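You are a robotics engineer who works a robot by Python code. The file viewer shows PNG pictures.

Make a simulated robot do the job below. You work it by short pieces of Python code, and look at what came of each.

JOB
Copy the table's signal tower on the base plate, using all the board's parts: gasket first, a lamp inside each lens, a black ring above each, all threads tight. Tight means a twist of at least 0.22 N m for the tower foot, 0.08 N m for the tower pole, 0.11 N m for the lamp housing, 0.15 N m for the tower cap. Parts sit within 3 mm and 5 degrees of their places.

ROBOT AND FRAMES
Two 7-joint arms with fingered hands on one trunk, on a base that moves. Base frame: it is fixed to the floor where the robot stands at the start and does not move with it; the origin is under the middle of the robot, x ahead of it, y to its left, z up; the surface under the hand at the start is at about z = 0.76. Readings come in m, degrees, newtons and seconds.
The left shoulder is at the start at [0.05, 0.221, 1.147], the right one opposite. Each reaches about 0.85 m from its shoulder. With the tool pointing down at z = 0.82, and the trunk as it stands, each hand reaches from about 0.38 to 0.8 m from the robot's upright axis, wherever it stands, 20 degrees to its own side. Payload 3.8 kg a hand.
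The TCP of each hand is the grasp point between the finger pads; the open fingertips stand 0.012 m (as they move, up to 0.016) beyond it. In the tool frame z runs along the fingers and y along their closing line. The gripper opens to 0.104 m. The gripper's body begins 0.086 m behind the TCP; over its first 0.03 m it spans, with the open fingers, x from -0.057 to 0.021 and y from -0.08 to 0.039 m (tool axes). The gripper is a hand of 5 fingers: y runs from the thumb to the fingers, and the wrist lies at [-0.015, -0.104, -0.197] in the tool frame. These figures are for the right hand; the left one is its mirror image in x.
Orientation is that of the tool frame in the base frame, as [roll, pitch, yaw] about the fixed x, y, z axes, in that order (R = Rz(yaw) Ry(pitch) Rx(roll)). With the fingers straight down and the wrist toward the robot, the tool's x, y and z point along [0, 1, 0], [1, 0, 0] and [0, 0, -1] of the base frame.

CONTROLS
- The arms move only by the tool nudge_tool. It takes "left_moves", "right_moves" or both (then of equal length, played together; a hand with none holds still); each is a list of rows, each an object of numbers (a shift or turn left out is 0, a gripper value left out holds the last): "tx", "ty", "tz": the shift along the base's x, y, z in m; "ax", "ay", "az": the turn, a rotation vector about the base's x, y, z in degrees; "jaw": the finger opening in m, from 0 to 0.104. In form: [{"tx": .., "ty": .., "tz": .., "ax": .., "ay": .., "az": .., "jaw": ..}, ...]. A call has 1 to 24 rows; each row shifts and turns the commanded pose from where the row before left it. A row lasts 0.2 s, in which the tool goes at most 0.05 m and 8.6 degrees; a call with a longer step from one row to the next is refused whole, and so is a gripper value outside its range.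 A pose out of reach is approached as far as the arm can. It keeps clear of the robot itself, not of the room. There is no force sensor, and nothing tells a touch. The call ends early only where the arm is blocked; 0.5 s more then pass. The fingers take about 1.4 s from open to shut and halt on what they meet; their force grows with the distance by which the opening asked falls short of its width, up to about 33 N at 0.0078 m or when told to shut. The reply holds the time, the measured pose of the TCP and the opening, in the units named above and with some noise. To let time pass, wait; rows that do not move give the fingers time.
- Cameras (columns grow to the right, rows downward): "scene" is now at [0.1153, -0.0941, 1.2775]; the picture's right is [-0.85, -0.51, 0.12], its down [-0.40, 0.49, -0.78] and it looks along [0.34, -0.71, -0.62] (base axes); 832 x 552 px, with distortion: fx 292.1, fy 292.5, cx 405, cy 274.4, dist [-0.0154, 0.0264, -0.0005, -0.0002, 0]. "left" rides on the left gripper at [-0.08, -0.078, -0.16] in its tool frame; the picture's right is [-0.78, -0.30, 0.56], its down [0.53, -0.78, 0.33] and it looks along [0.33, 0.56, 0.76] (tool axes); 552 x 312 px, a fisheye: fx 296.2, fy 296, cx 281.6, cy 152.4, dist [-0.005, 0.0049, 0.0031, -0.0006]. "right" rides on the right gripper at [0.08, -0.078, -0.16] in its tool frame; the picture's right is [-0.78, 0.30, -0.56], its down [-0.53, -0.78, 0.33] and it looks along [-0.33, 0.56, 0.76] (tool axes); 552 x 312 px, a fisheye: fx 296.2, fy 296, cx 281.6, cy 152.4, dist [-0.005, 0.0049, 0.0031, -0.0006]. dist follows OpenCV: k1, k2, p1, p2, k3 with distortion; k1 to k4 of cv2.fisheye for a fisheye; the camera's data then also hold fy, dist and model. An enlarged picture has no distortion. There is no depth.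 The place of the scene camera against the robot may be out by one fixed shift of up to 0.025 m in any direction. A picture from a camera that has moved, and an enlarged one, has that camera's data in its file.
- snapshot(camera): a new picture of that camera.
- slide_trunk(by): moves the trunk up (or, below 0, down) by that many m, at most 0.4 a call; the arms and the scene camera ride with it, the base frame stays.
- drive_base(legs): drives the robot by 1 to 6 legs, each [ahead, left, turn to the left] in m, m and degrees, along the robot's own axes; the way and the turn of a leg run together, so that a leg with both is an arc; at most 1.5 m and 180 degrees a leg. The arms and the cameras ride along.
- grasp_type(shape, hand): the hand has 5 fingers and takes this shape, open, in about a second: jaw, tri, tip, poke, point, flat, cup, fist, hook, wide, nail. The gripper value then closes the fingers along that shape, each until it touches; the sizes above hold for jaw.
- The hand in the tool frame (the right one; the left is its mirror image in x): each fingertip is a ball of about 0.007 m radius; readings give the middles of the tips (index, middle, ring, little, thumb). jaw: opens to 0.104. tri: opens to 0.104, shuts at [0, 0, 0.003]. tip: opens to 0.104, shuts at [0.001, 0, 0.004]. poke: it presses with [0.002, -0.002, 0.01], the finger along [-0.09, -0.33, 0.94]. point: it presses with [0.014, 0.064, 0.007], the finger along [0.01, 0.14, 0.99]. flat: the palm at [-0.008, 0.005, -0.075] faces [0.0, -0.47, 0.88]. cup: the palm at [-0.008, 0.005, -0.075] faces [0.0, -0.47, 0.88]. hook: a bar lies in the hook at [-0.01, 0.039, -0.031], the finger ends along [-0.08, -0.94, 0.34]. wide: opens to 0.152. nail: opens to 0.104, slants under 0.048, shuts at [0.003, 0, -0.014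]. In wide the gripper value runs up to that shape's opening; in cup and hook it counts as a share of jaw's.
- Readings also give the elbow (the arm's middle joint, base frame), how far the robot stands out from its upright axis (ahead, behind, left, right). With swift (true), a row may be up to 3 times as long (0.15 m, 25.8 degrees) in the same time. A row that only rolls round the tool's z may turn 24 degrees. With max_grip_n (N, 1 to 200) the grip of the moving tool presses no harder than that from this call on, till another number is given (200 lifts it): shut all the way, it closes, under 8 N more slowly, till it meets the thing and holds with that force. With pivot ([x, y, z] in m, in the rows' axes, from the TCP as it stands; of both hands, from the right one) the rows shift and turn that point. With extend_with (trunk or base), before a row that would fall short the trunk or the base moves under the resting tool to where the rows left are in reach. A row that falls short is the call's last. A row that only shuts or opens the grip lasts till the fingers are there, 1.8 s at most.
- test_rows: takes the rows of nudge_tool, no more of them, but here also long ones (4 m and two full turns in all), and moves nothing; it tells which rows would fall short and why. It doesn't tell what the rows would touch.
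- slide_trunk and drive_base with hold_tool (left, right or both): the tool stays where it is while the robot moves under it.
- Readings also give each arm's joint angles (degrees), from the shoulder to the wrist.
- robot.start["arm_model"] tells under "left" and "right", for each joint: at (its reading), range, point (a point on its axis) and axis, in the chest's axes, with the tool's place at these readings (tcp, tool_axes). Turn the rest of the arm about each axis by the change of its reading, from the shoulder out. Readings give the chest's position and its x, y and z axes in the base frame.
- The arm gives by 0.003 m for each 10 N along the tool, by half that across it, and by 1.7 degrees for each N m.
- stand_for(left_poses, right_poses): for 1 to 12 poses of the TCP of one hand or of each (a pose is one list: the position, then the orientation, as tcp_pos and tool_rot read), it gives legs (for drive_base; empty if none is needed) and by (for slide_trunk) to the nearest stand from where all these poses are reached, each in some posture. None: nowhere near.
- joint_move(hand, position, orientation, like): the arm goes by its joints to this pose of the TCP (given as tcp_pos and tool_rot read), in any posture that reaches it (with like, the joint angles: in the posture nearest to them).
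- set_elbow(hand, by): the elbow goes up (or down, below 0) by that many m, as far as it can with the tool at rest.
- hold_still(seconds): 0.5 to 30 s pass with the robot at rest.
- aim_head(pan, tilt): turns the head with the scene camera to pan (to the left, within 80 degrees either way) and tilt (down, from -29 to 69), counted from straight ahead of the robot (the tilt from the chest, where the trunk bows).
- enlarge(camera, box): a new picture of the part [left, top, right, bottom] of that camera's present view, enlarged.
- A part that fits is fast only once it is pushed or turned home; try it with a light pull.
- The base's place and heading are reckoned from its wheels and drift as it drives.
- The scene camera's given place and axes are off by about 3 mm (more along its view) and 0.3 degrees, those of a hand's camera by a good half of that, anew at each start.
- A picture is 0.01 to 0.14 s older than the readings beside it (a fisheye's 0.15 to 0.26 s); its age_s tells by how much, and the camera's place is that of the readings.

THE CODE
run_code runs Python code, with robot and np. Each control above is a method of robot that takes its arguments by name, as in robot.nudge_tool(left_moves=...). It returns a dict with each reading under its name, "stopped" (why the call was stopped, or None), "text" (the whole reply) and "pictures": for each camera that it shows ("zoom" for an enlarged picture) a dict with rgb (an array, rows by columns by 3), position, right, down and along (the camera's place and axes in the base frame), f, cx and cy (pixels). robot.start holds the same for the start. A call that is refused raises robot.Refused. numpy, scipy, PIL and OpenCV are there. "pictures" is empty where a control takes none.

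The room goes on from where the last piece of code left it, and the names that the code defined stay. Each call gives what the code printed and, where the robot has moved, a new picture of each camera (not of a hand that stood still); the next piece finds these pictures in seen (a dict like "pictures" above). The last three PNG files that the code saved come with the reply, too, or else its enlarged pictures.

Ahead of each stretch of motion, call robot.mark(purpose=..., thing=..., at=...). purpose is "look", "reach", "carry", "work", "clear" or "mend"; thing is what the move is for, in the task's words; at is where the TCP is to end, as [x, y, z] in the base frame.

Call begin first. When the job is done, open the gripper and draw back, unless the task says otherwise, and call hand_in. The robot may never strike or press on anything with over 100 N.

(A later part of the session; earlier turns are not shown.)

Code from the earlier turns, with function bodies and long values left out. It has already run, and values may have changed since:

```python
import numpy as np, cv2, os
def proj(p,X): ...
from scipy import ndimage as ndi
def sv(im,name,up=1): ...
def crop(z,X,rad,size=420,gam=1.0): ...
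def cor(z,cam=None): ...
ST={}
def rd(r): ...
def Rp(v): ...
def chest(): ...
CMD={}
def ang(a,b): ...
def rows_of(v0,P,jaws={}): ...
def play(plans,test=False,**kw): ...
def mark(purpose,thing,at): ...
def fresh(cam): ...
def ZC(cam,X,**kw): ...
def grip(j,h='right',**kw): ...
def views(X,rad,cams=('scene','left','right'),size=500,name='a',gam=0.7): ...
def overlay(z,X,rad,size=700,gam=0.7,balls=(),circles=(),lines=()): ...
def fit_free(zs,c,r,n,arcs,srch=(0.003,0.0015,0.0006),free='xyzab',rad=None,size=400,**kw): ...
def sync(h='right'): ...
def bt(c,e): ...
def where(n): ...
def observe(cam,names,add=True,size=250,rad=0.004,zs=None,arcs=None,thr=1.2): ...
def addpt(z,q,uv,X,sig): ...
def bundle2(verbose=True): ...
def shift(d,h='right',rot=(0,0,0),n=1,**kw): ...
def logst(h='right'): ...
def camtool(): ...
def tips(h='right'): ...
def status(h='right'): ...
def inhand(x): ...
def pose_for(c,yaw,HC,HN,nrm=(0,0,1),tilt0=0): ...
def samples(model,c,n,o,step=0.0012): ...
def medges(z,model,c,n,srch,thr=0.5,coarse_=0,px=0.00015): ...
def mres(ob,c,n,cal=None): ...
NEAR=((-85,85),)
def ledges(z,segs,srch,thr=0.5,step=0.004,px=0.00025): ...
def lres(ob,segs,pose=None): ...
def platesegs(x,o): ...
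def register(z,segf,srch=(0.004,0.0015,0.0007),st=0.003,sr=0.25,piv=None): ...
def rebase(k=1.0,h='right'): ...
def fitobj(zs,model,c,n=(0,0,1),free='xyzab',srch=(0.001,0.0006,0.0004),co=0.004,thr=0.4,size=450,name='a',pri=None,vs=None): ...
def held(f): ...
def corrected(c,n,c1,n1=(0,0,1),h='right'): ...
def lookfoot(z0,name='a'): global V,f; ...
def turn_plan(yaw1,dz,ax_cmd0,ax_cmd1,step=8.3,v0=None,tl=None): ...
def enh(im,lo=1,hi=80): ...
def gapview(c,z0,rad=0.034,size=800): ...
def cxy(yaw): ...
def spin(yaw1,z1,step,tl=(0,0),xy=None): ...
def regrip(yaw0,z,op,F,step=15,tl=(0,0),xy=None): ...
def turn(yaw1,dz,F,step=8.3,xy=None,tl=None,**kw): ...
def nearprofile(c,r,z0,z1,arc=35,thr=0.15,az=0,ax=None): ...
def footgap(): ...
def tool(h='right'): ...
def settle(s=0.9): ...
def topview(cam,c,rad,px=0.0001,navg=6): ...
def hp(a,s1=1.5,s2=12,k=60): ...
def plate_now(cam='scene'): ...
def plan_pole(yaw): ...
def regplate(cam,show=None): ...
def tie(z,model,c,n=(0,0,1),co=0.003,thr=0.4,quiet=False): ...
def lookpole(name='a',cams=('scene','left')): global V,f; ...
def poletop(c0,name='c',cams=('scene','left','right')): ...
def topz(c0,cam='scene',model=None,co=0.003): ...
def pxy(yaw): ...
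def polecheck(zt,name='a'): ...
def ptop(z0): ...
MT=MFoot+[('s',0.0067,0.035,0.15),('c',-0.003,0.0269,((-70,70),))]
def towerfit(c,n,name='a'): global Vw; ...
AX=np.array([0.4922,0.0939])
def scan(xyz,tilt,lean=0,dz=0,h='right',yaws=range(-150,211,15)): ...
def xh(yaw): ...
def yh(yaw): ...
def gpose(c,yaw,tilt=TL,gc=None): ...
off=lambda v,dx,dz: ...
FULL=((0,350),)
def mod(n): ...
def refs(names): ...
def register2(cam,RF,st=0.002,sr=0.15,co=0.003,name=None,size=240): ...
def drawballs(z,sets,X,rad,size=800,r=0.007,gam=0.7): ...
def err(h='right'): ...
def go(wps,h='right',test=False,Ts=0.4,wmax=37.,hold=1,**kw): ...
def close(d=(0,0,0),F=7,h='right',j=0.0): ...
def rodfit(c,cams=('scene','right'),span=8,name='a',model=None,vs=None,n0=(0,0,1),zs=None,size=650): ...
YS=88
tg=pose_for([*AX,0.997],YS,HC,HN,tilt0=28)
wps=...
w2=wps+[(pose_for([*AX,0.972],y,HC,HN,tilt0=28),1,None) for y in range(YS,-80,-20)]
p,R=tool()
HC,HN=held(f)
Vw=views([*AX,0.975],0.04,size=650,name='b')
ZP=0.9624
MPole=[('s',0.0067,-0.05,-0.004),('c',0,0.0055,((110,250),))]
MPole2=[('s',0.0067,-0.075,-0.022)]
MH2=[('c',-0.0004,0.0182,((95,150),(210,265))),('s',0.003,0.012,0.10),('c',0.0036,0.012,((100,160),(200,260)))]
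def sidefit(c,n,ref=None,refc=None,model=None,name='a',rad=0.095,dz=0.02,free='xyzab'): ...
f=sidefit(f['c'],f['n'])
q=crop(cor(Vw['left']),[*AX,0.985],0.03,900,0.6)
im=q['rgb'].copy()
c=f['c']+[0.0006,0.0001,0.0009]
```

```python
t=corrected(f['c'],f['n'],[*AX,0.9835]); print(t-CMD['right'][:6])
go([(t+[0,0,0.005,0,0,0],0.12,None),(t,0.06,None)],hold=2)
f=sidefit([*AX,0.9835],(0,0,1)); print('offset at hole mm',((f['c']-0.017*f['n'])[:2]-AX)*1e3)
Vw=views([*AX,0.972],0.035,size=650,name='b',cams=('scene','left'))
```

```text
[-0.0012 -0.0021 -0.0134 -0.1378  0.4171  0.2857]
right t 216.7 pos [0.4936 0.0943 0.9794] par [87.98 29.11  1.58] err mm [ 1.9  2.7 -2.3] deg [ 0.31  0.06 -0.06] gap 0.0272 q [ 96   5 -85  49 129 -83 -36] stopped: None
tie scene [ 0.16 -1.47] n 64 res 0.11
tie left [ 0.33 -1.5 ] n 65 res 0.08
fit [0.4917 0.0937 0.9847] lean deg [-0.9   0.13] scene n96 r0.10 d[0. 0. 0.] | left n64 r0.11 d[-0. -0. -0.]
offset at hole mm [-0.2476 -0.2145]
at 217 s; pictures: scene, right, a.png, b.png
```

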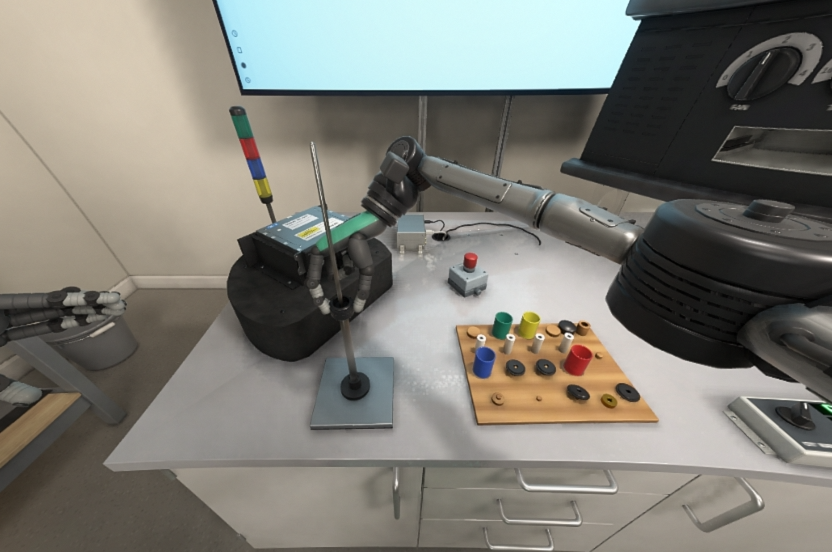

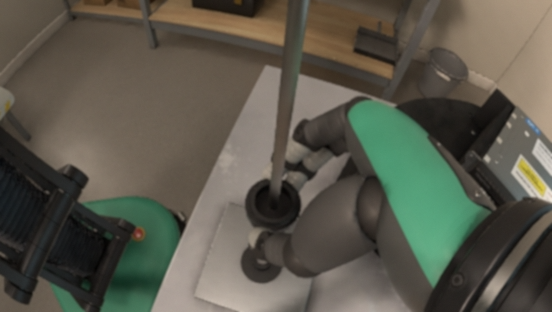

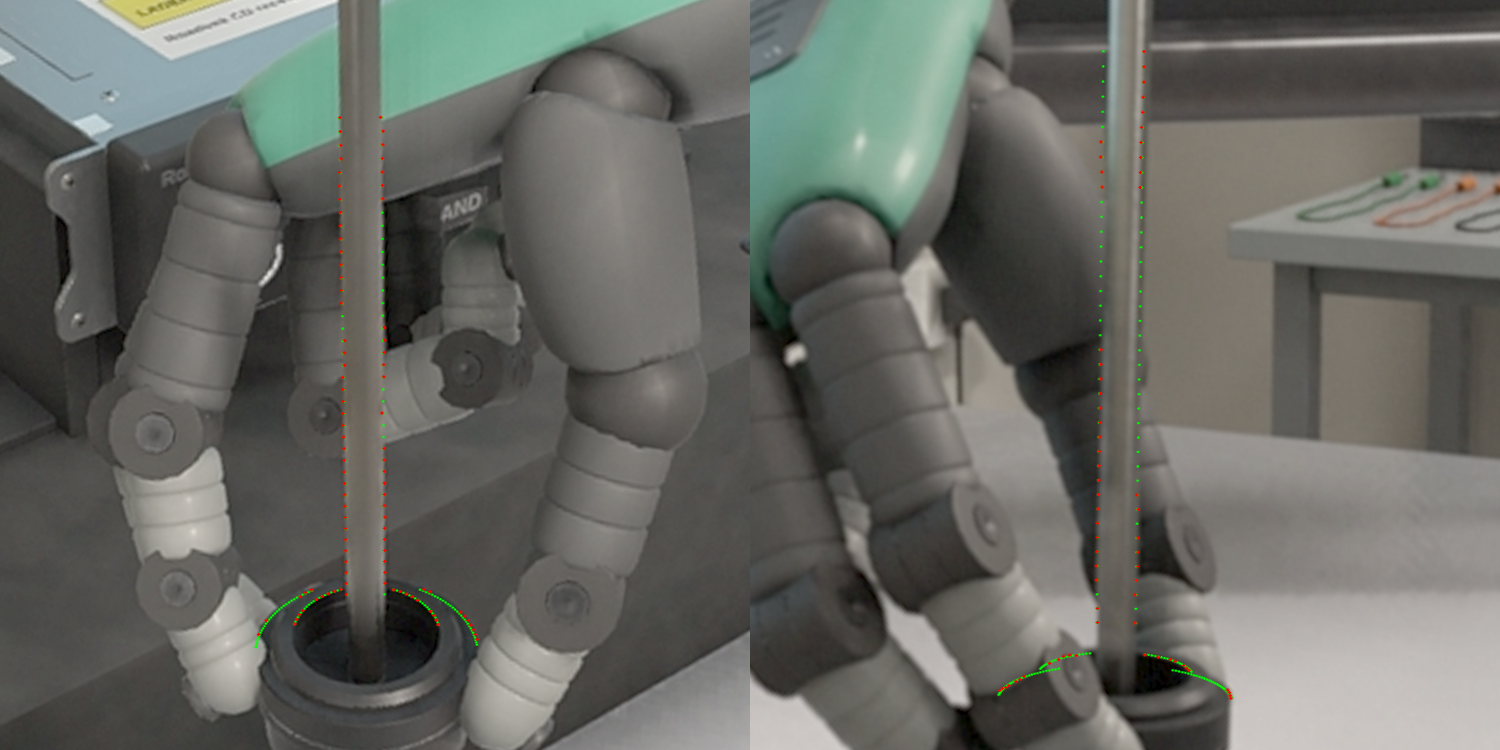

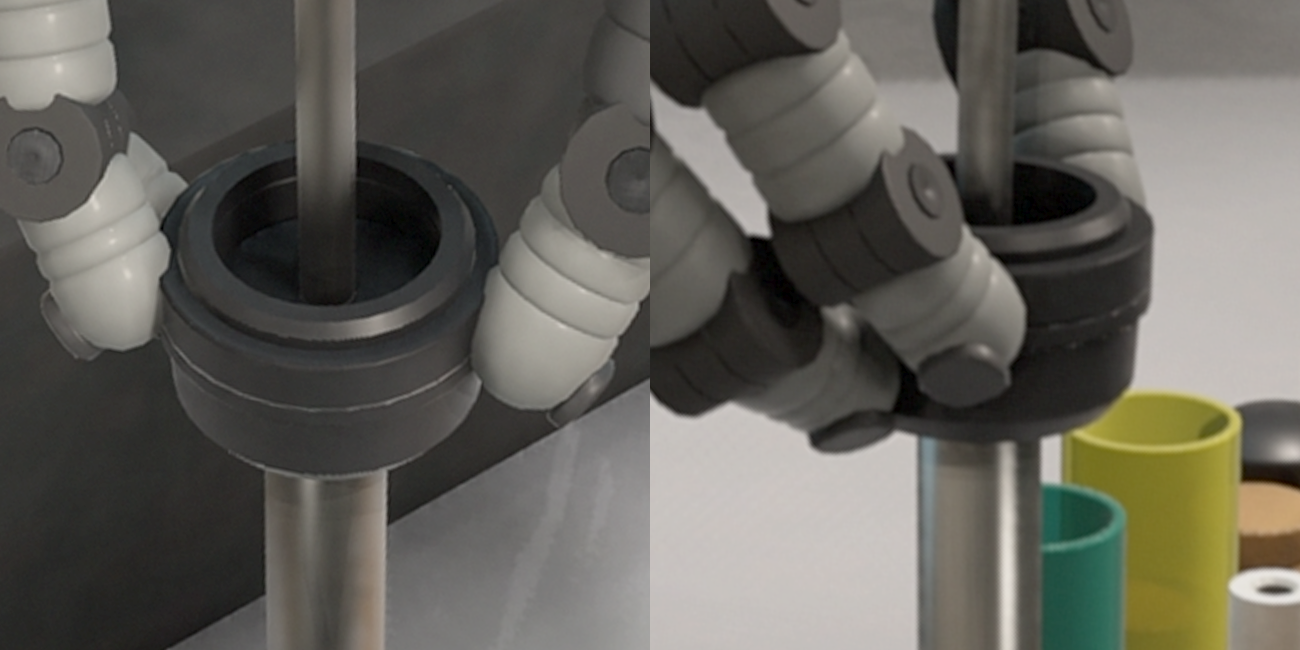

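```python
MF2=[MT[0],MT[1],MT[2],MT[4]]
def RT(): return [(np.r_[AX,0.7769],MF2),(np.r_[AX,ZP],MPole2)]
def sidefit(c,n=(0,0,1),model=None,name='a',rad=0.095,dz=0.02,free='xyzab',cams=('scene','left'),RF=None,co=0.002):
    global FX
    FX={k:register2(k,RF or RT(),st=0.0005 if k=='scene' else 0.0015,sr=0.05 if k=='scene' else 0.1) for k in cams}
    zs=views(np.array(c)+[0,0,dz],rad,cams=cams,name=None)
    return fitobj([FX[k](z) for k,z in zs.items()],model or MH2,c,n,free=free,co=co,size=750,vs=dict(scene=0.0001,left=0.0002),name=name)
f=sidefit([*AX,0.983],f['n'],name=None); z0=f['c'][2]; p0=tool()[0]
t=corrected(f['c'],f['n'],[*AX,z0-0.006]); print(t-CMD['right'][:6])
go([(t,0.04,None)],hold=2)
f=sidefit([*AX,z0-0.006]); print('moved',(f['c'][2]-z0)*1e3,'hand',(tool()[0]-p0)*1e3,ST['right_fingertips'])
```

```text
reg scene [0.08 0.03 0.02] [-0.02 -0.   -0.  ] [(97, 0.11), (80, 0.15)]
reg left [ 0.58 -0.5  -0.55] [-0.02  0.07  0.01] [(110, 0.12), (64, 0.1)]
fit [0.4918 0.0936 0.9829] lean deg [-0.79  0.2 ] scene n93 r0.11 d[ 0. -0.  0.] | left n62 r0.13 d[-0.1 -0.  -0.1]
[ 0.0004  0.0003 -0.006   0.0984  0.7965 -0.2003]
right t 218.4 pos [0.4939 0.0943 0.9732] par [87.99 29.59  1.51] err mm [ 1.8  2.3 -2.5] deg [ 0.18 -0.25 -0.08] gap 0.0272 q [ 95   4 -85  48 129 -84 -37] stopped: None
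reg scene [0.01 0.18 0.01] [-0.04 -0.01  0.  ] [(92, 0.13), (80, 0.17)]
reg left [ 0.6  -0.54 -0.58] [-0.02  0.08  0.01] [(115, 0.14), (63, 0.12)]
fit [0.4922 0.0933 0.9774] lean deg [ 0.47 -0.17] scene n95 r0.12 d[ 0. -0.  0.] | left n47 r0.11 d[-0.   0.  -0.1]
moved -5.448446203705215 hand [ 0.3007 -0.0246 -6.1376] [[0.0083, 0.0205, 0.0039], [-0.0087, 0.0202, 0.0035], [-0.0245, -0.0051, -0.0647], [-0.0374, -0.0053, -0.0708], [0.0002, -0.0229, 0.0028]]
at 218 s; pictures: scene, right, a.png
```

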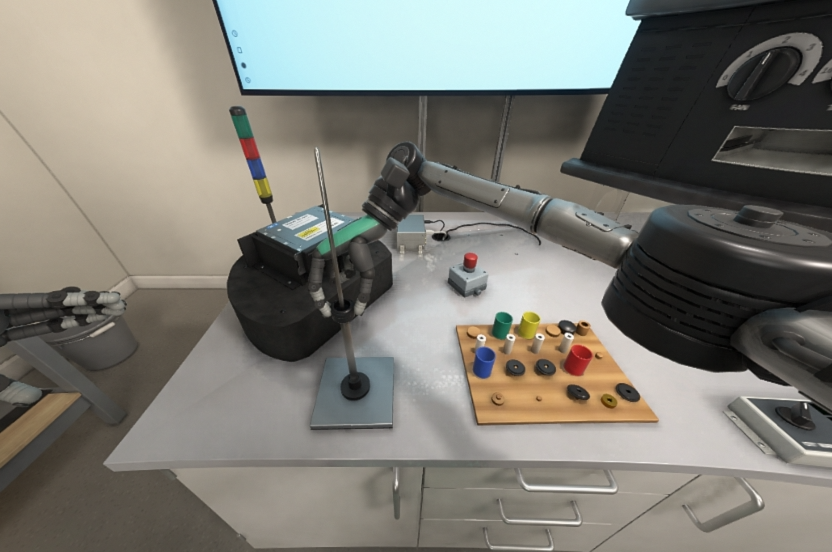

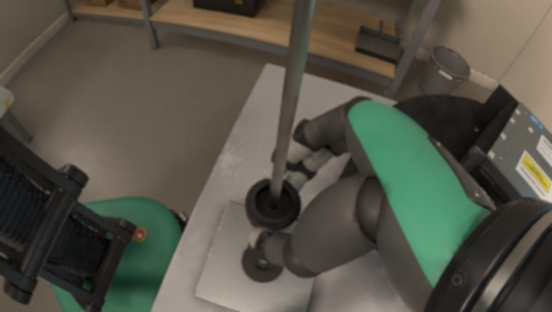

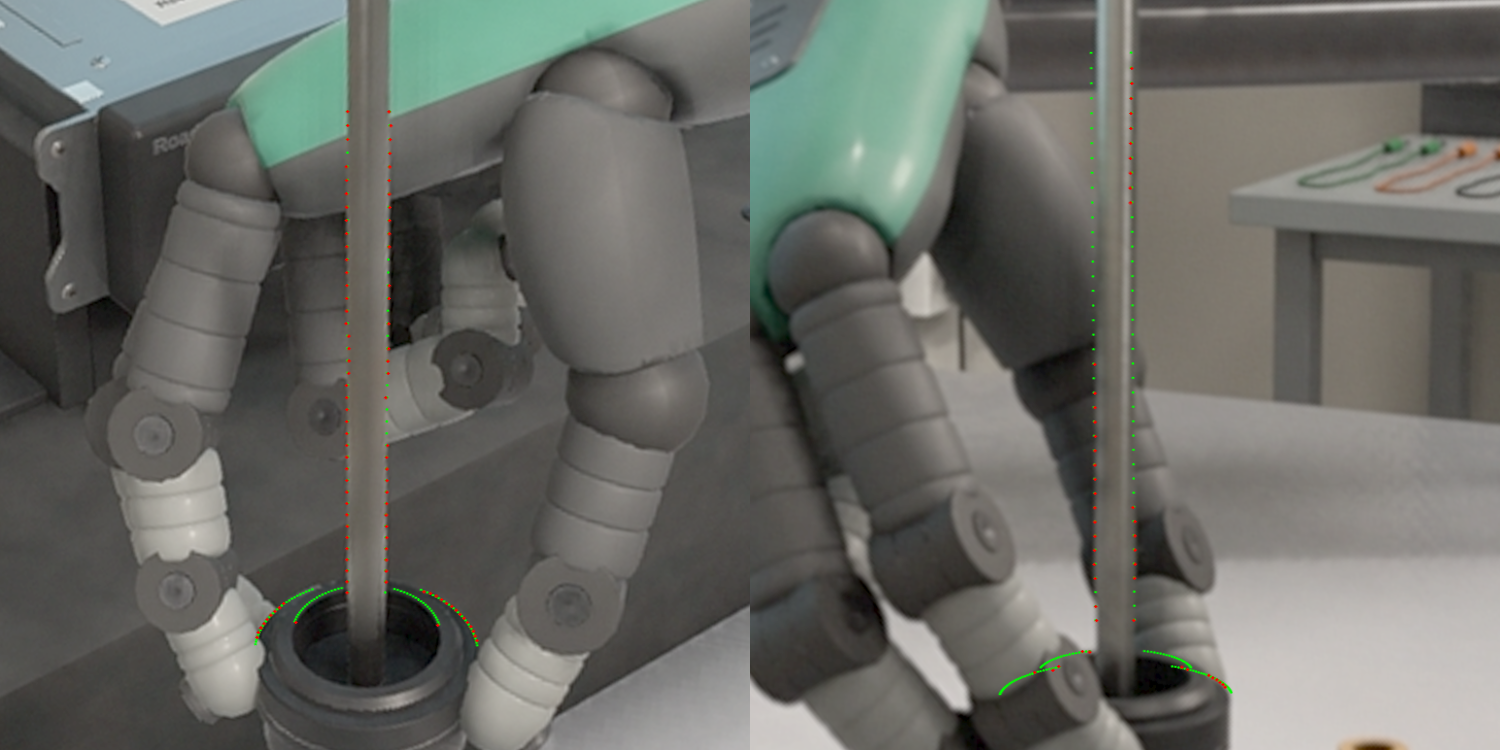

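```python
MH3=([('c',-0.0004,0.0182,((95,150),(210,265))),('s',0.003,0.012,0.20),('c',-0.0168,0.0168,((-60,60),)),('c',0.0036,0.0122,((-60,60),))],
     [('s',0.003,0.03,0.20),('c',-0.0187,0.0150,((-50,50),))])
def hfit(z,n=(0,0,1),name='a',**kw): return sidefit([*AX,z],n,model=MH3,rad=0.135,dz=0.09,name=name,**kw)
f=hfit(0.977,name=None); z0=f['c'][2]; p0=tool()[0]
v=CMD['right'][:6].copy(); go([(v+[0,0.0003,-0.0025,0,0,0],0.04,None)],hold=2)
f=hfit(z0-0.001); print('moved',(f['c'][2]-z0)*1e3,'hand',(tool()[0]-p0)*1e3,ST['right_fingertips'])
```

```text
reg scene [0.01 0.17 0.01] [-0.04 -0.01 -0.  ] [(92, 0.12), (80, 0.18)]
reg left [ 0.61 -0.56 -0.6 ] [-0.02  0.07  0.01] [(115, 0.14), (63, 0.12)]
fit [0.4929 0.0936 0.9766] lean deg [-0.24 -0.37] scene n128 r0.13 d[-0. -0. -0.] | left n82 r0.07 d[0.2 0.  0.2]
right t 219.7 pos [0.4939 0.0934 0.972 ] par [88.08 29.64  1.52] err mm [ 1.8  1.1 -1.2] deg [ 0.17 -0.2   0.02] gap 0.0267 q [ 96   4 -86  48 130 -83 -38] stopped: None
reg scene [ 0.02  0.2  -0.  ] [-0.04 -0.01 -0.  ] [(91, 0.13), (79, 0.21)]
reg left [ 0.37 -0.69 -0.56] [-0.02  0.06  0.  ] [(112, 0.13), (65, 0.11)]
fit [0.4929 0.094  0.9755] lean deg [ 0.07 -0.1 ] scene n133 r0.14 d[-0. -0. -0.] | left n81 r0.06 d[0. 0. 0.]
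moved -1.0707408231545035 hand [-0.0579 -0.9141 -1.2075] [[0.0083, 0.0205, 0.0039], [-0.0087, 0.0202, 0.0035], [-0.0245, -0.0051, -0.0647], [-0.0374, -0.0053, -0.0708], [0.0002, -0.0229, 0.0028]]
at 220 s; pictures: scene, a.png
```

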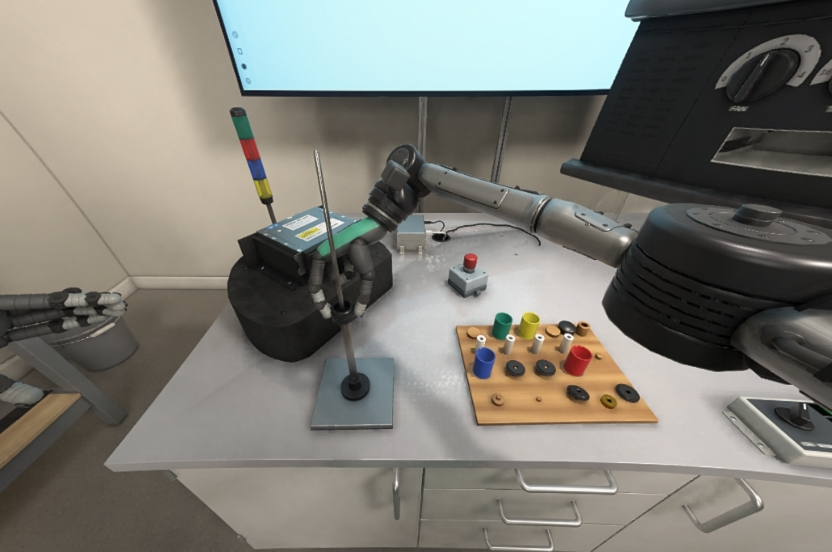

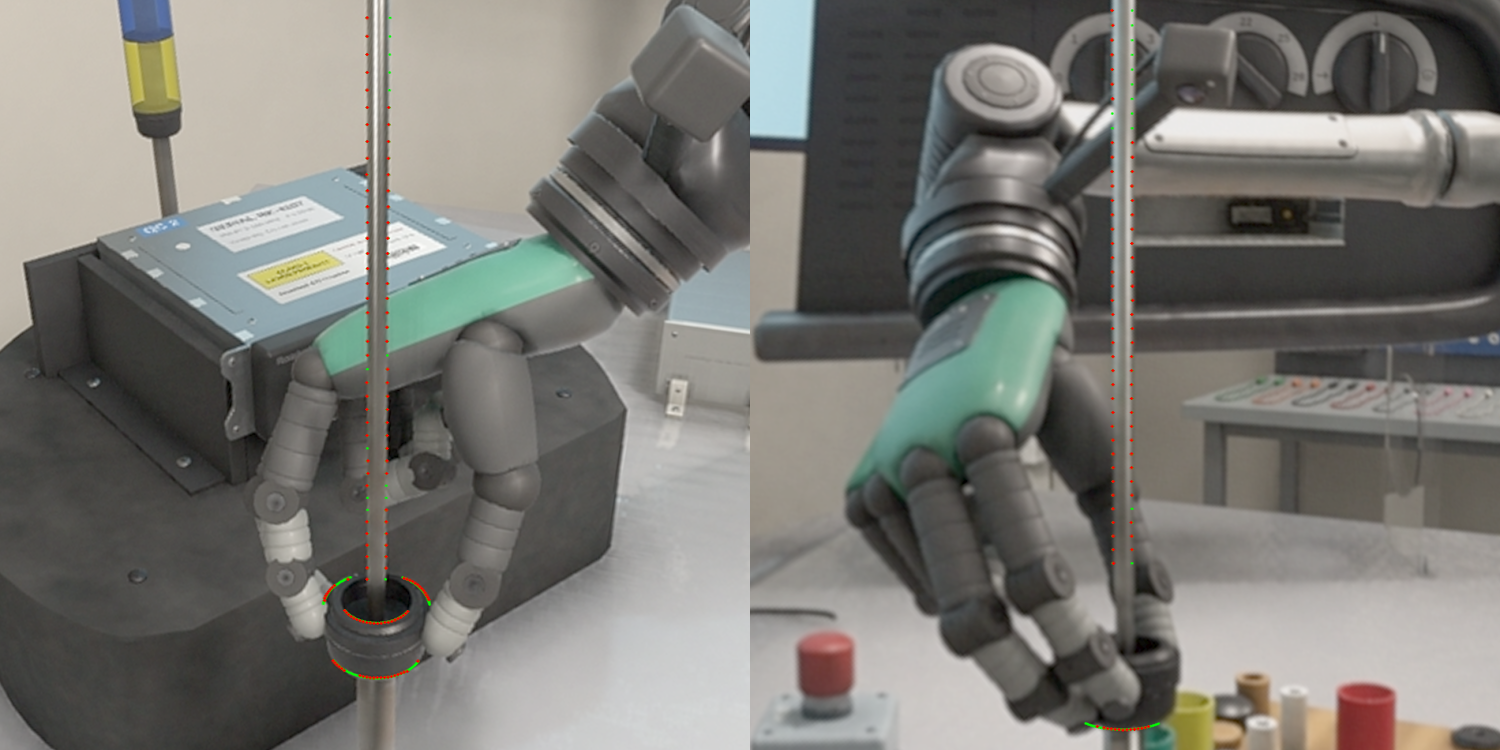

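```python
z0=f['c'][2]; p0=tool()[0]
v=CMD['right'][:6].copy(); go([(v+[0,0,-0.002,0,0,0],0.04,None)],hold=2)
f=hfit(z0-0.001,name=None); print('moved',(f['c'][2]-z0)*1e3,'hand',(tool()[0]-p0)*1e3,ST['right_fingertips'],chest()[0])
```

```text
right t 221.0 pos [0.4917 0.0938 0.9709] par [88.04 29.61  1.51] err mm [-0.4  1.6 -0.3] deg [ 0.18 -0.23 -0.02] gap 0.0269 q [ 96   4 -86  48 130 -83 -38] stopped: None
reg scene [0.02 0.18 0.01] [-0.04 -0.01  0.  ] [(90, 0.14), (77, 0.21)]
reg left [ 0.59 -0.64 -0.56] [-0.02  0.07  0.01] [(114, 0.14), (64, 0.12)]
fit [0.4928 0.0939 0.9755] lean deg [ 0.05 -0.06] scene n133 r0.14 d[-0. -0.  0.] | left n82 r0.08 d[ 0.  0. -0.]
moved 0.05283619303642073 hand [-2.2124  0.4368 -1.0971] [[0.0083, 0.0205, 0.0039], [-0.0087, 0.0202, 0.0035], [-0.0245, -0.0051, -0.0647], [-0.0374, -0.0053, -0.0708], [0.0002, -0.0229, 0.0028]] [0.0111 0.0032 1.1521]
at 221 s; pictures: scene, 882_zoom.png, 883_zoom.png, 884_zoom.png
```

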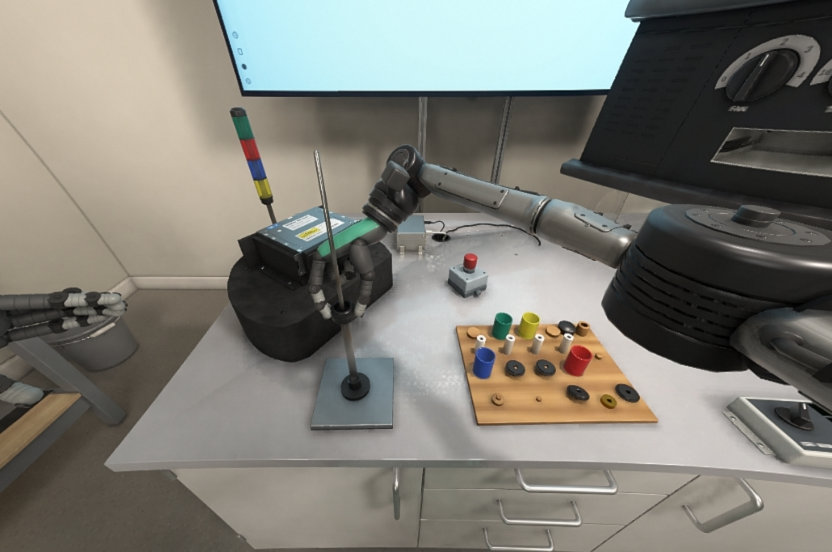

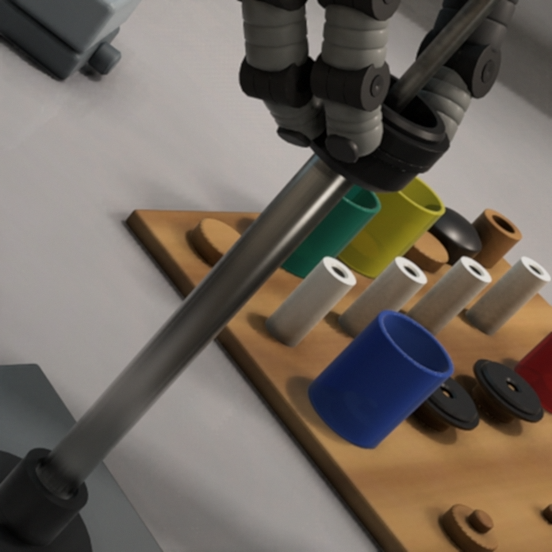

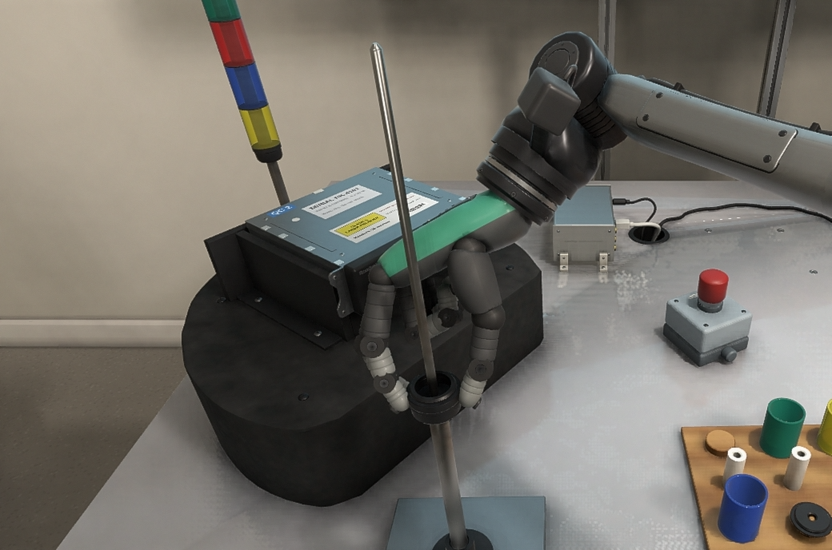

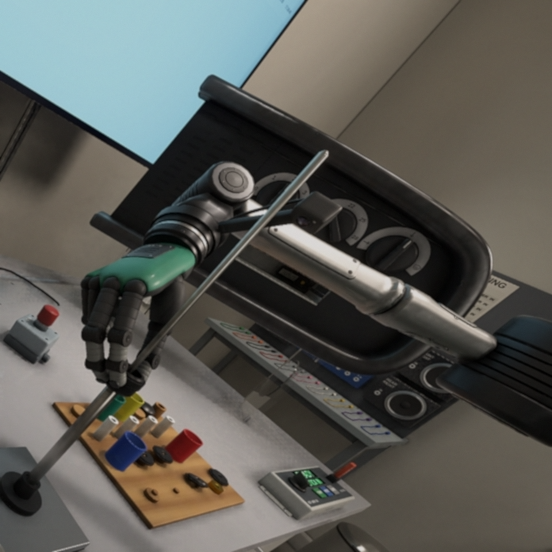

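```python
HC=np.array([0.0032,-0.0003,-0.0038])
v=CMD['right'][:6].copy(); AXc=(v[:3]+Rp(v)@HC)[:2]; print('axis in command terms',AXc,(AXc-AX)*1e3)
def orbit(yaw1,z1,step,tl=None,hc=None,ax=None):
    v=CMD['right'][:6].copy(); hc=HC if hc is None else hc; ax=AXc if ax is None else ax; tl=v[4:].copy() if tl is None else np.array(tl,float)
    D=yaw1-v[3]; n=int(np.ceil(abs(D)/step))+1; w=np.ones(n); w[0]=w[-1]=0.5; s=np.cumsum(w)/w.sum(); P=[]
    e0=v[:2]-(ax-(Rp(v)@hc)[:2])
    for k in s:
        u=np.r_[0,0,v[2]+(z1-v[2])*k,v[3]+D*k,v[4:]+(tl-v[4:])*k]; u[:2]=ax-(Rp(u)@hc)[:2]+e0*(1-k); P.append(u)
    return np.array(P)
def stroke(yaw1,dz,F,step=8.4,hold=1,**kw):
    P=orbit(yaw1,CMD['right'][2]+dz,step,**kw); P=np.vstack([P]+[P[-1]]*hold); r=play({'right':(P,{})},max_grip_n=F,swift=step>8.5); print(np.array(ST['right_fingertips'])[[0,1,4]]); return r
mark('work','lamp housing',v)
stroke(5,+0.0004,7)
f=hfit(0.9752)
```

```text
axis in command terms [0.4912 0.0921] [-1.007 -1.777]
right t 223.6 pos [0.4929 0.0917 0.9708] par [ 5.07 29.84  1.28] err mm [ 1.4  0.5 -0.8] deg [ 0.05 -0.39 -0.15] gap 0.0284 q [ 124   26 -117  111   63  -38  110] stopped: None
[[ 0.0089  0.0206  0.0036]
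 [-0.0087  0.0202  0.0035]
 [ 0.0002 -0.0229  0.0028]]
reg scene [-0.    0.09  0.05] [-0.03 -0.01  0.  ] [(95, 0.12), (61, 0.12)]
reg left [ 0.39 -0.55 -0.53] [-0.01  0.05  0.01] [(117, 0.12), (64, 0.11)]
fit [0.4929 0.0943 0.9753] lean deg [ 0.15 -0.22] scene n78 r0.09 d[ 0. -0.  0.] | left n74 r0.07 d[-0.1  0.  -0.1]
at 224 s; pictures: scene, right, a.png
```

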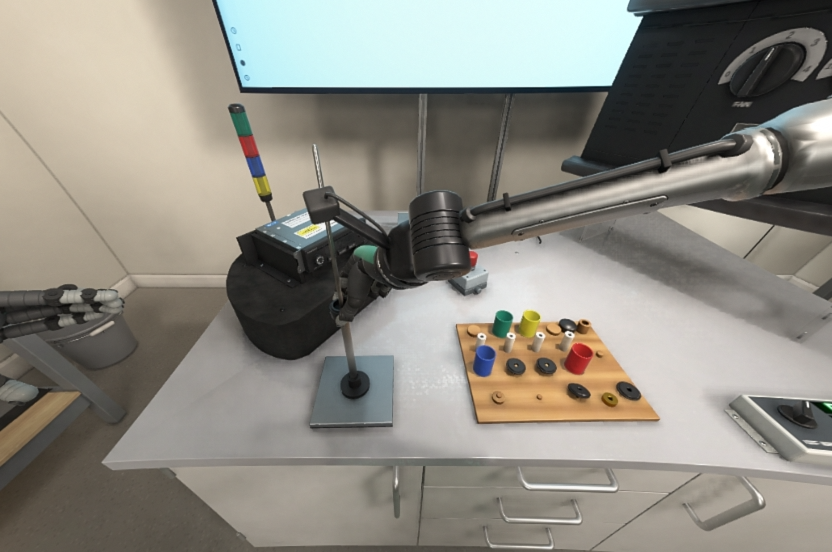

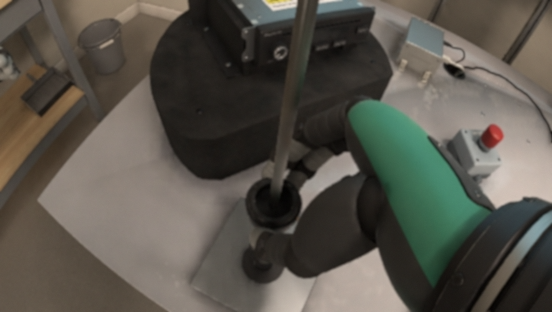

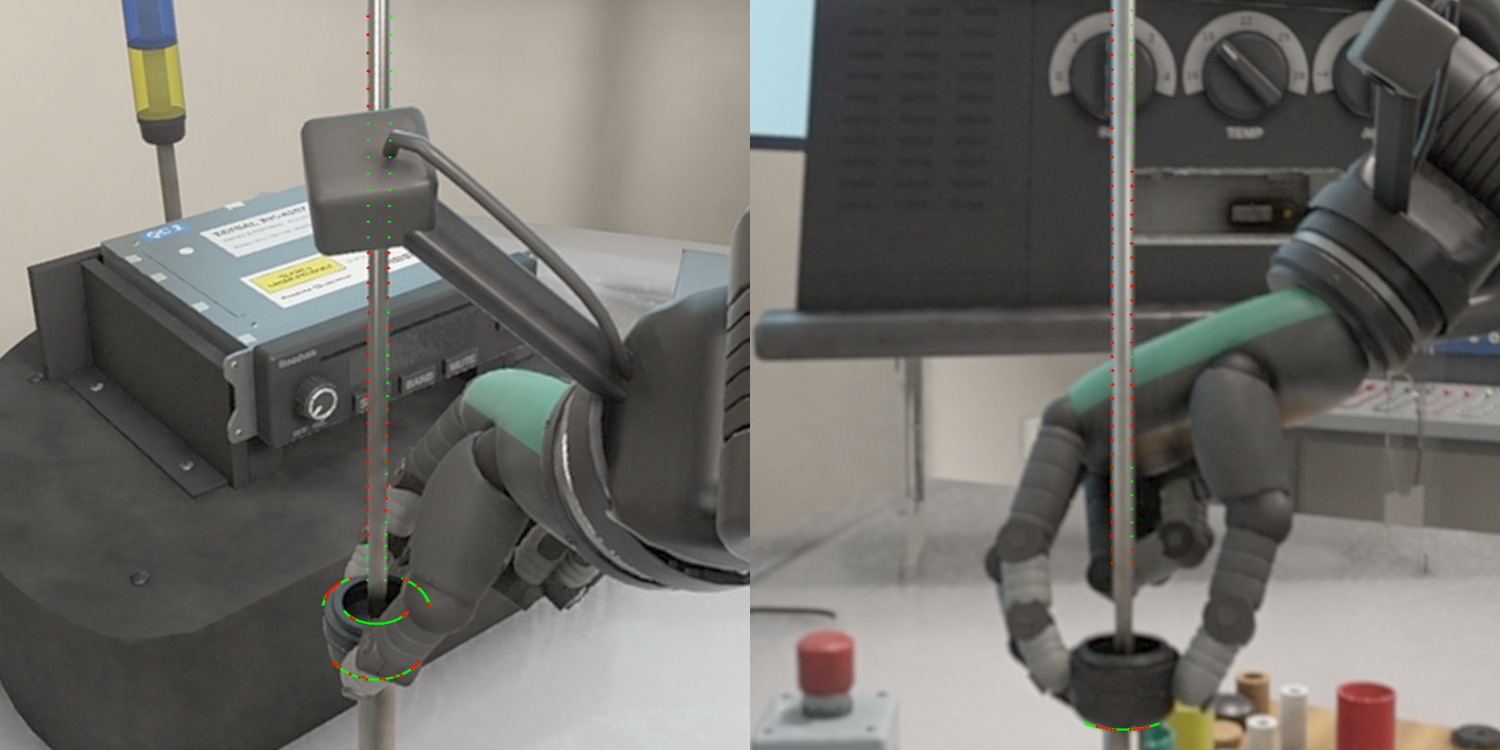

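```python
for y in (-60,-70,-80,-90): play({'right':(orbit(y,CMD['right'][2],8.4),{})},test=True)
stroke(-65,-0.0002,7)
f=hfit(0.975)
```

```text
9 rows: every row is in reach
right fingertips at the last pose, as now bent (base frame): [[0.395, -0.613, 0.969], [0.382, -0.623, 0.96], [0.331, -0.639, 1.013], [0.321, -0.648, 1.012], [0.358, -0.586, 0.966]]
10 rows: every row is in reach
right fingertips at the last pose, as now bent (base frame): [[0.393, -0.617, 0.969], [0.379, -0.624, 0.96], [0.326, -0.631, 1.013], [0.314, -0.638, 1.012], [0.361, -0.584, 0.966]]
12 rows: every row is in reach
right fingertips at the last pose, as now bent (base frame): [[0.39, -0.62, 0.969], [0.375, -0.625, 0.96], [0.322, -0.622, 1.013], [0.309, -0.627, 1.012], [0.365, -0.582, 0.966]]
13 rows: right hand would fall short: row 12, 13 (row 12: joint 6, 7 at its end (1 is at the shoulder); short by 0.001 m and 8.0 degrees; another posture of the arm reaches the last pose; with extend_with the robot looks for a place from which the rows are in reach)
right fingertips at the last pose, as now bent (base frame): [[0.387, -0.622, 0.969], [0.372, -0.625, 0.96], [0.319, -0.612, 1.013], [0.306, -0.615, 1.012], [0.369, -0.58, 0.966]]
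right t 226.1 pos [0.4904 0.0928 0.9698] par [-65.09  29.74   1.53] err mm [-0.   1.3 -1.6] deg [-0.19  0.01 -0.19] gap 0.0286 q [ 113   -1 -103   95   67 -101  169] stopped: None
[[ 0.0089  0.0206  0.0036]
 [-0.0087  0.0202  0.0035]
 [ 0.0009 -0.0238  0.0031]]
reg scene [-0.06 -0.03  0.01] [-0.01 -0.    0.  ] [(99, 0.1), (63, 0.04)]
reg left [ 0.56 -0.23 -0.6 ] [-0.01  0.05  0.01] [(111, 0.11), (64, 0.11)]
fit [0.4927 0.094  0.9747] lean deg [ 0.13 -0.02] scene n46 r0.09 d[-0. -0. -0.] | left n56 r0.04 d[0.1 0.  0.1]
at 226 s; pictures: scene, right, a.png
```

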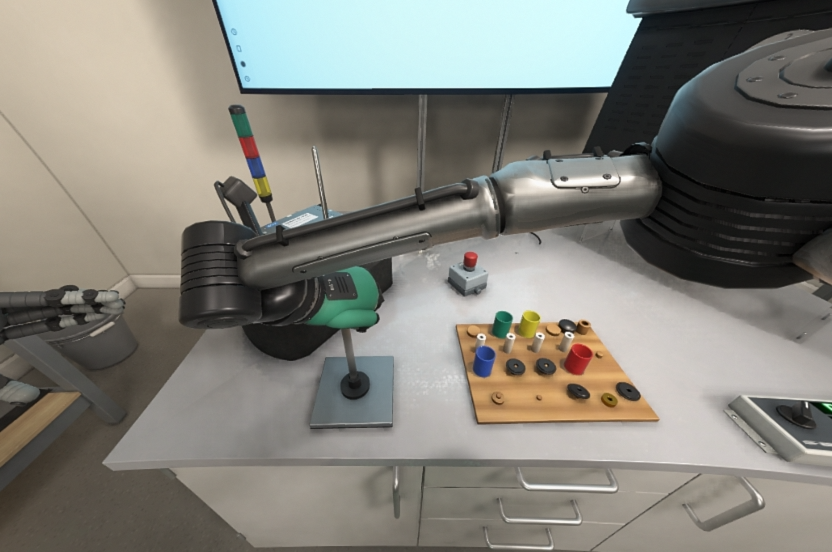

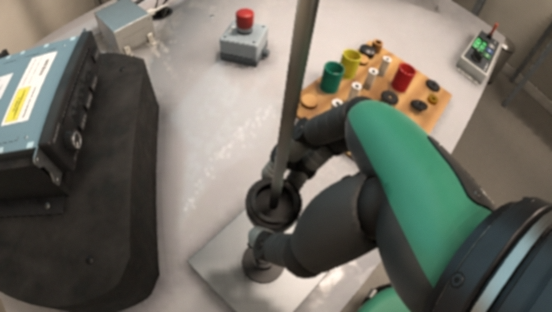

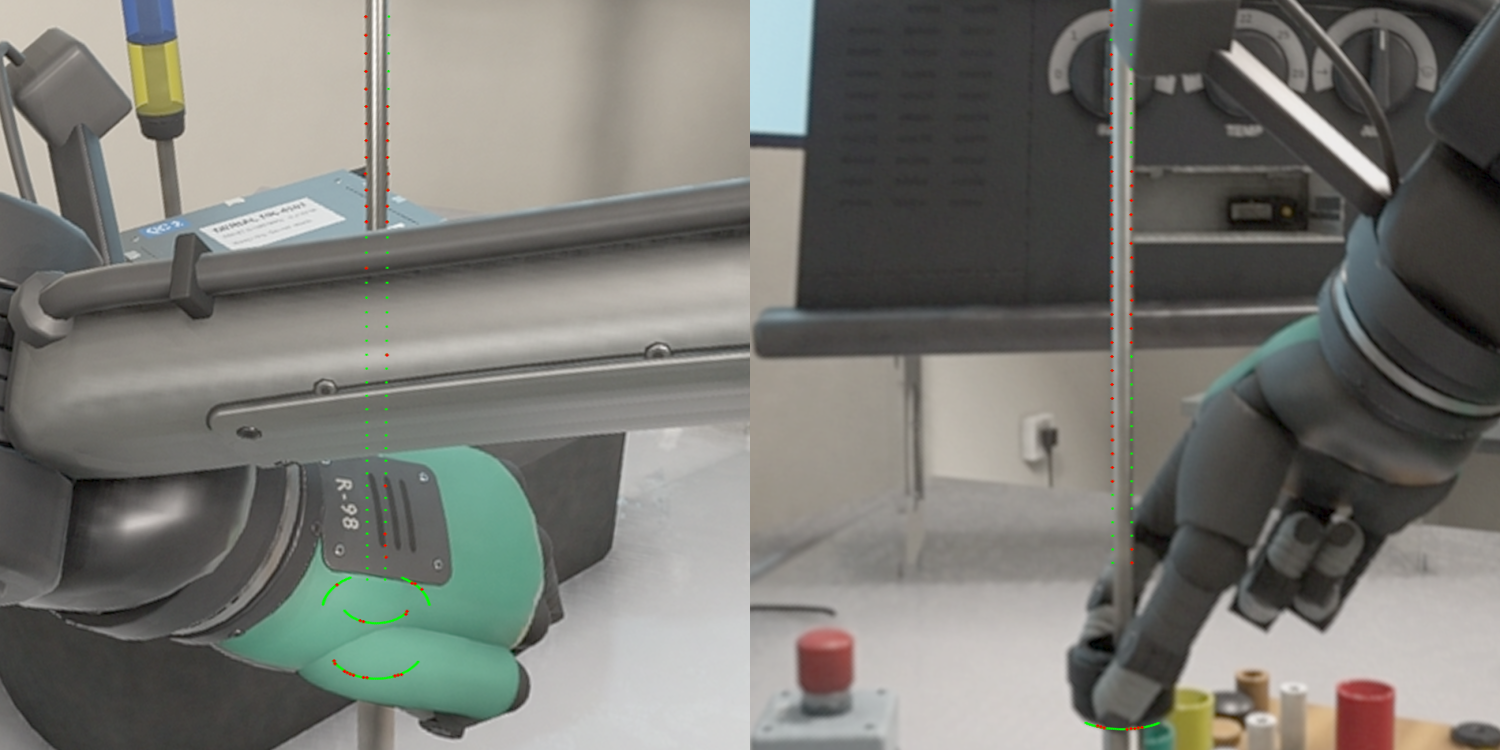

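```python
def tipz(zg,show=None):
    fx=register2('scene',RT(),st=0.0005,sr=0.05); z=fx(ZC('scene',[*AX,zg],half=44)); q=crop(cor(z),[*AX,zg],0.012,400)
    im=ndi.gaussian_filter(q['rgb'].astype(np.float32).mean(2),1.5); bg=np.median(np.c_[im[:,:60],im[:,-60:]],axis=1)[:,None]
    d=np.abs(im-bg)[:,100:300]; w=(d>12).sum(1); rows=np.where(w>25)[0]; i=rows[0]
    d2=(d>12)[i+80:i+140]; u=100+np.mean([(np.where(r)[0][0]+np.where(r)[0][-1])/2 for r in d2 if r.any()])
    ray=q['along']+(i-q['cy'])/q['f']*q['down']; s=np.linalg.norm(AX-q['position'][:2])/np.linalg.norm(ray[:2]); zt=q['position'][2]+s*ray[2]
    if show: im2=q['rgb'].copy(); im2[i]=(255,0,0); sv(im2,show)
    print('rod tip z',round(zt,5),'side mm',round((u-q['cx'])*0.06,2)); return zt
ZT=[tipz(0.9747+0.218,'b')]
def swing(yaw0,z,op,F,step=14,tl=None,hc=None,ax=None):
    v=CMD['right'][:6].copy(); P=orbit(yaw0,z,step,tl,hc,ax); P=np.vstack([v,P,P[-1]])
    rows=rows_of(v,P,{}); rows[0]={'jaw':op}; rows[-1]={'jaw':0.0}
    r=rd(robot.nudge_tool(right_moves=rows,swift=True,max_grip_n=F)); CMD['right'][:6]=P[-1]; status()
    if r['stopped']: print(r['text'])
    print(np.array(ST['right_fingertips'])[[0,1,4]])
for y in (100,105,110): play({'right':(orbit(y,CMD['right'][2],14,tl=(27,0)),{})},test=True)
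```

```text
reg scene [-0.06 -0.03  0.01] [-0.01 -0.    0.  ] [(97, 0.09), (64, 0.05)]
rod tip z 1.19463 side mm 0.08
13 rows: every row is in reach
right fingertips at the last pose, as now bent (base frame): [[0.357, -0.587, 0.969], [0.373, -0.582, 0.961], [0.424, -0.588, 1.015], [0.437, -0.583, 1.015], [0.381, -0.626, 0.966]]
14 rows: every row is in reach
right fingertips at the last pose, as now bent (base frame): [[0.356, -0.589, 0.969], [0.371, -0.583, 0.961], [0.423, -0.584, 1.015], [0.435, -0.578, 1.015], [0.383, -0.626, 0.966]]
14 rows: every row is in reach
right fingertips at the last pose, as now bent (base frame): [[0.355, -0.591, 0.969], [0.369, -0.583, 0.961], [0.421, -0.58, 1.015], [0.432, -0.573, 1.015], [0.385, -0.625, 0.966]]
at 226 s; pictures: scene, b.png
```

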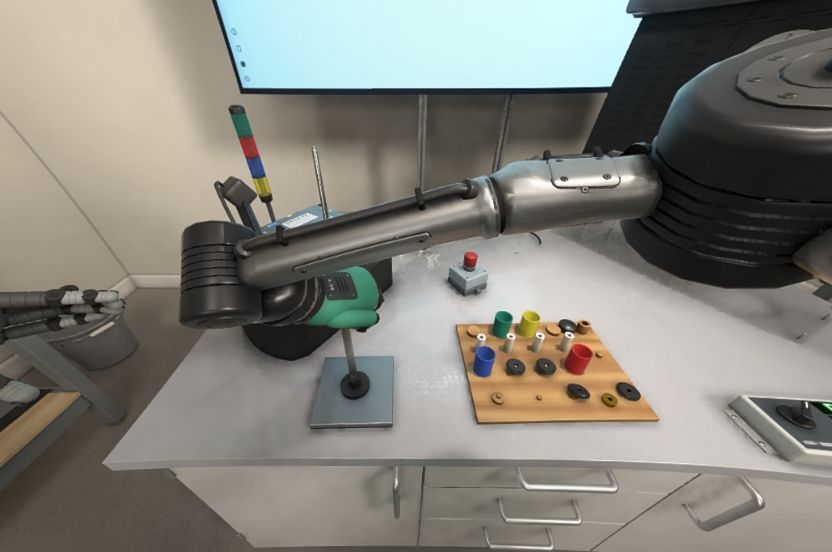

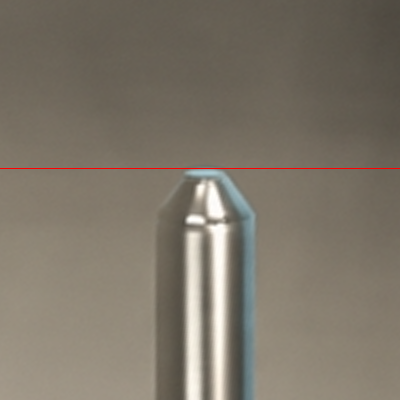

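```python
HC=np.array([-0.0006,-0.0005,0.0035])
swing(103,0.973,0.052,5,step=13,tl=(27.5,0.5))
ZT.append(tipz(ZT[-1]-0.002)); f=hfit(0.9747)
```

```text
right t 231.4 pos [0.4939 0.0947 0.9701] par [103.15  27.65   0.12] err mm [ 1.8  1.9 -2.9] deg [ 0.29  0.22 -0.03] gap 0.0299 q [ 96  -9 -86  26 130 -97 -56] stopped: None
[[ 0.0089  0.0206  0.0036]
 [-0.0087  0.0202  0.0035]
 [ 0.0007 -0.0247  0.0025]]
reg scene [0.07 0.27 0.06] [-0.04 -0.01  0.  ] [(91, 0.14), (79, 0.14)]
rod tip z 1.19463 side mm 0.12
reg scene [0.06 0.27 0.06] [-0.04 -0.01 -0.  ] [(90, 0.13), (79, 0.14)]
reg left [ 0.64 -0.58 -0.58] [-0.03  0.08  0.01] [(108, 0.15), (62, 0.11)]
fit [0.4929 0.0942 0.9748] lean deg [-0.03 -0.12] scene n132 r0.12 d[-0.  0. -0.] | left n64 r0.06 d[ 0.1 -0.   0.1]
at 231 s; pictures: scene, right, a.png
```

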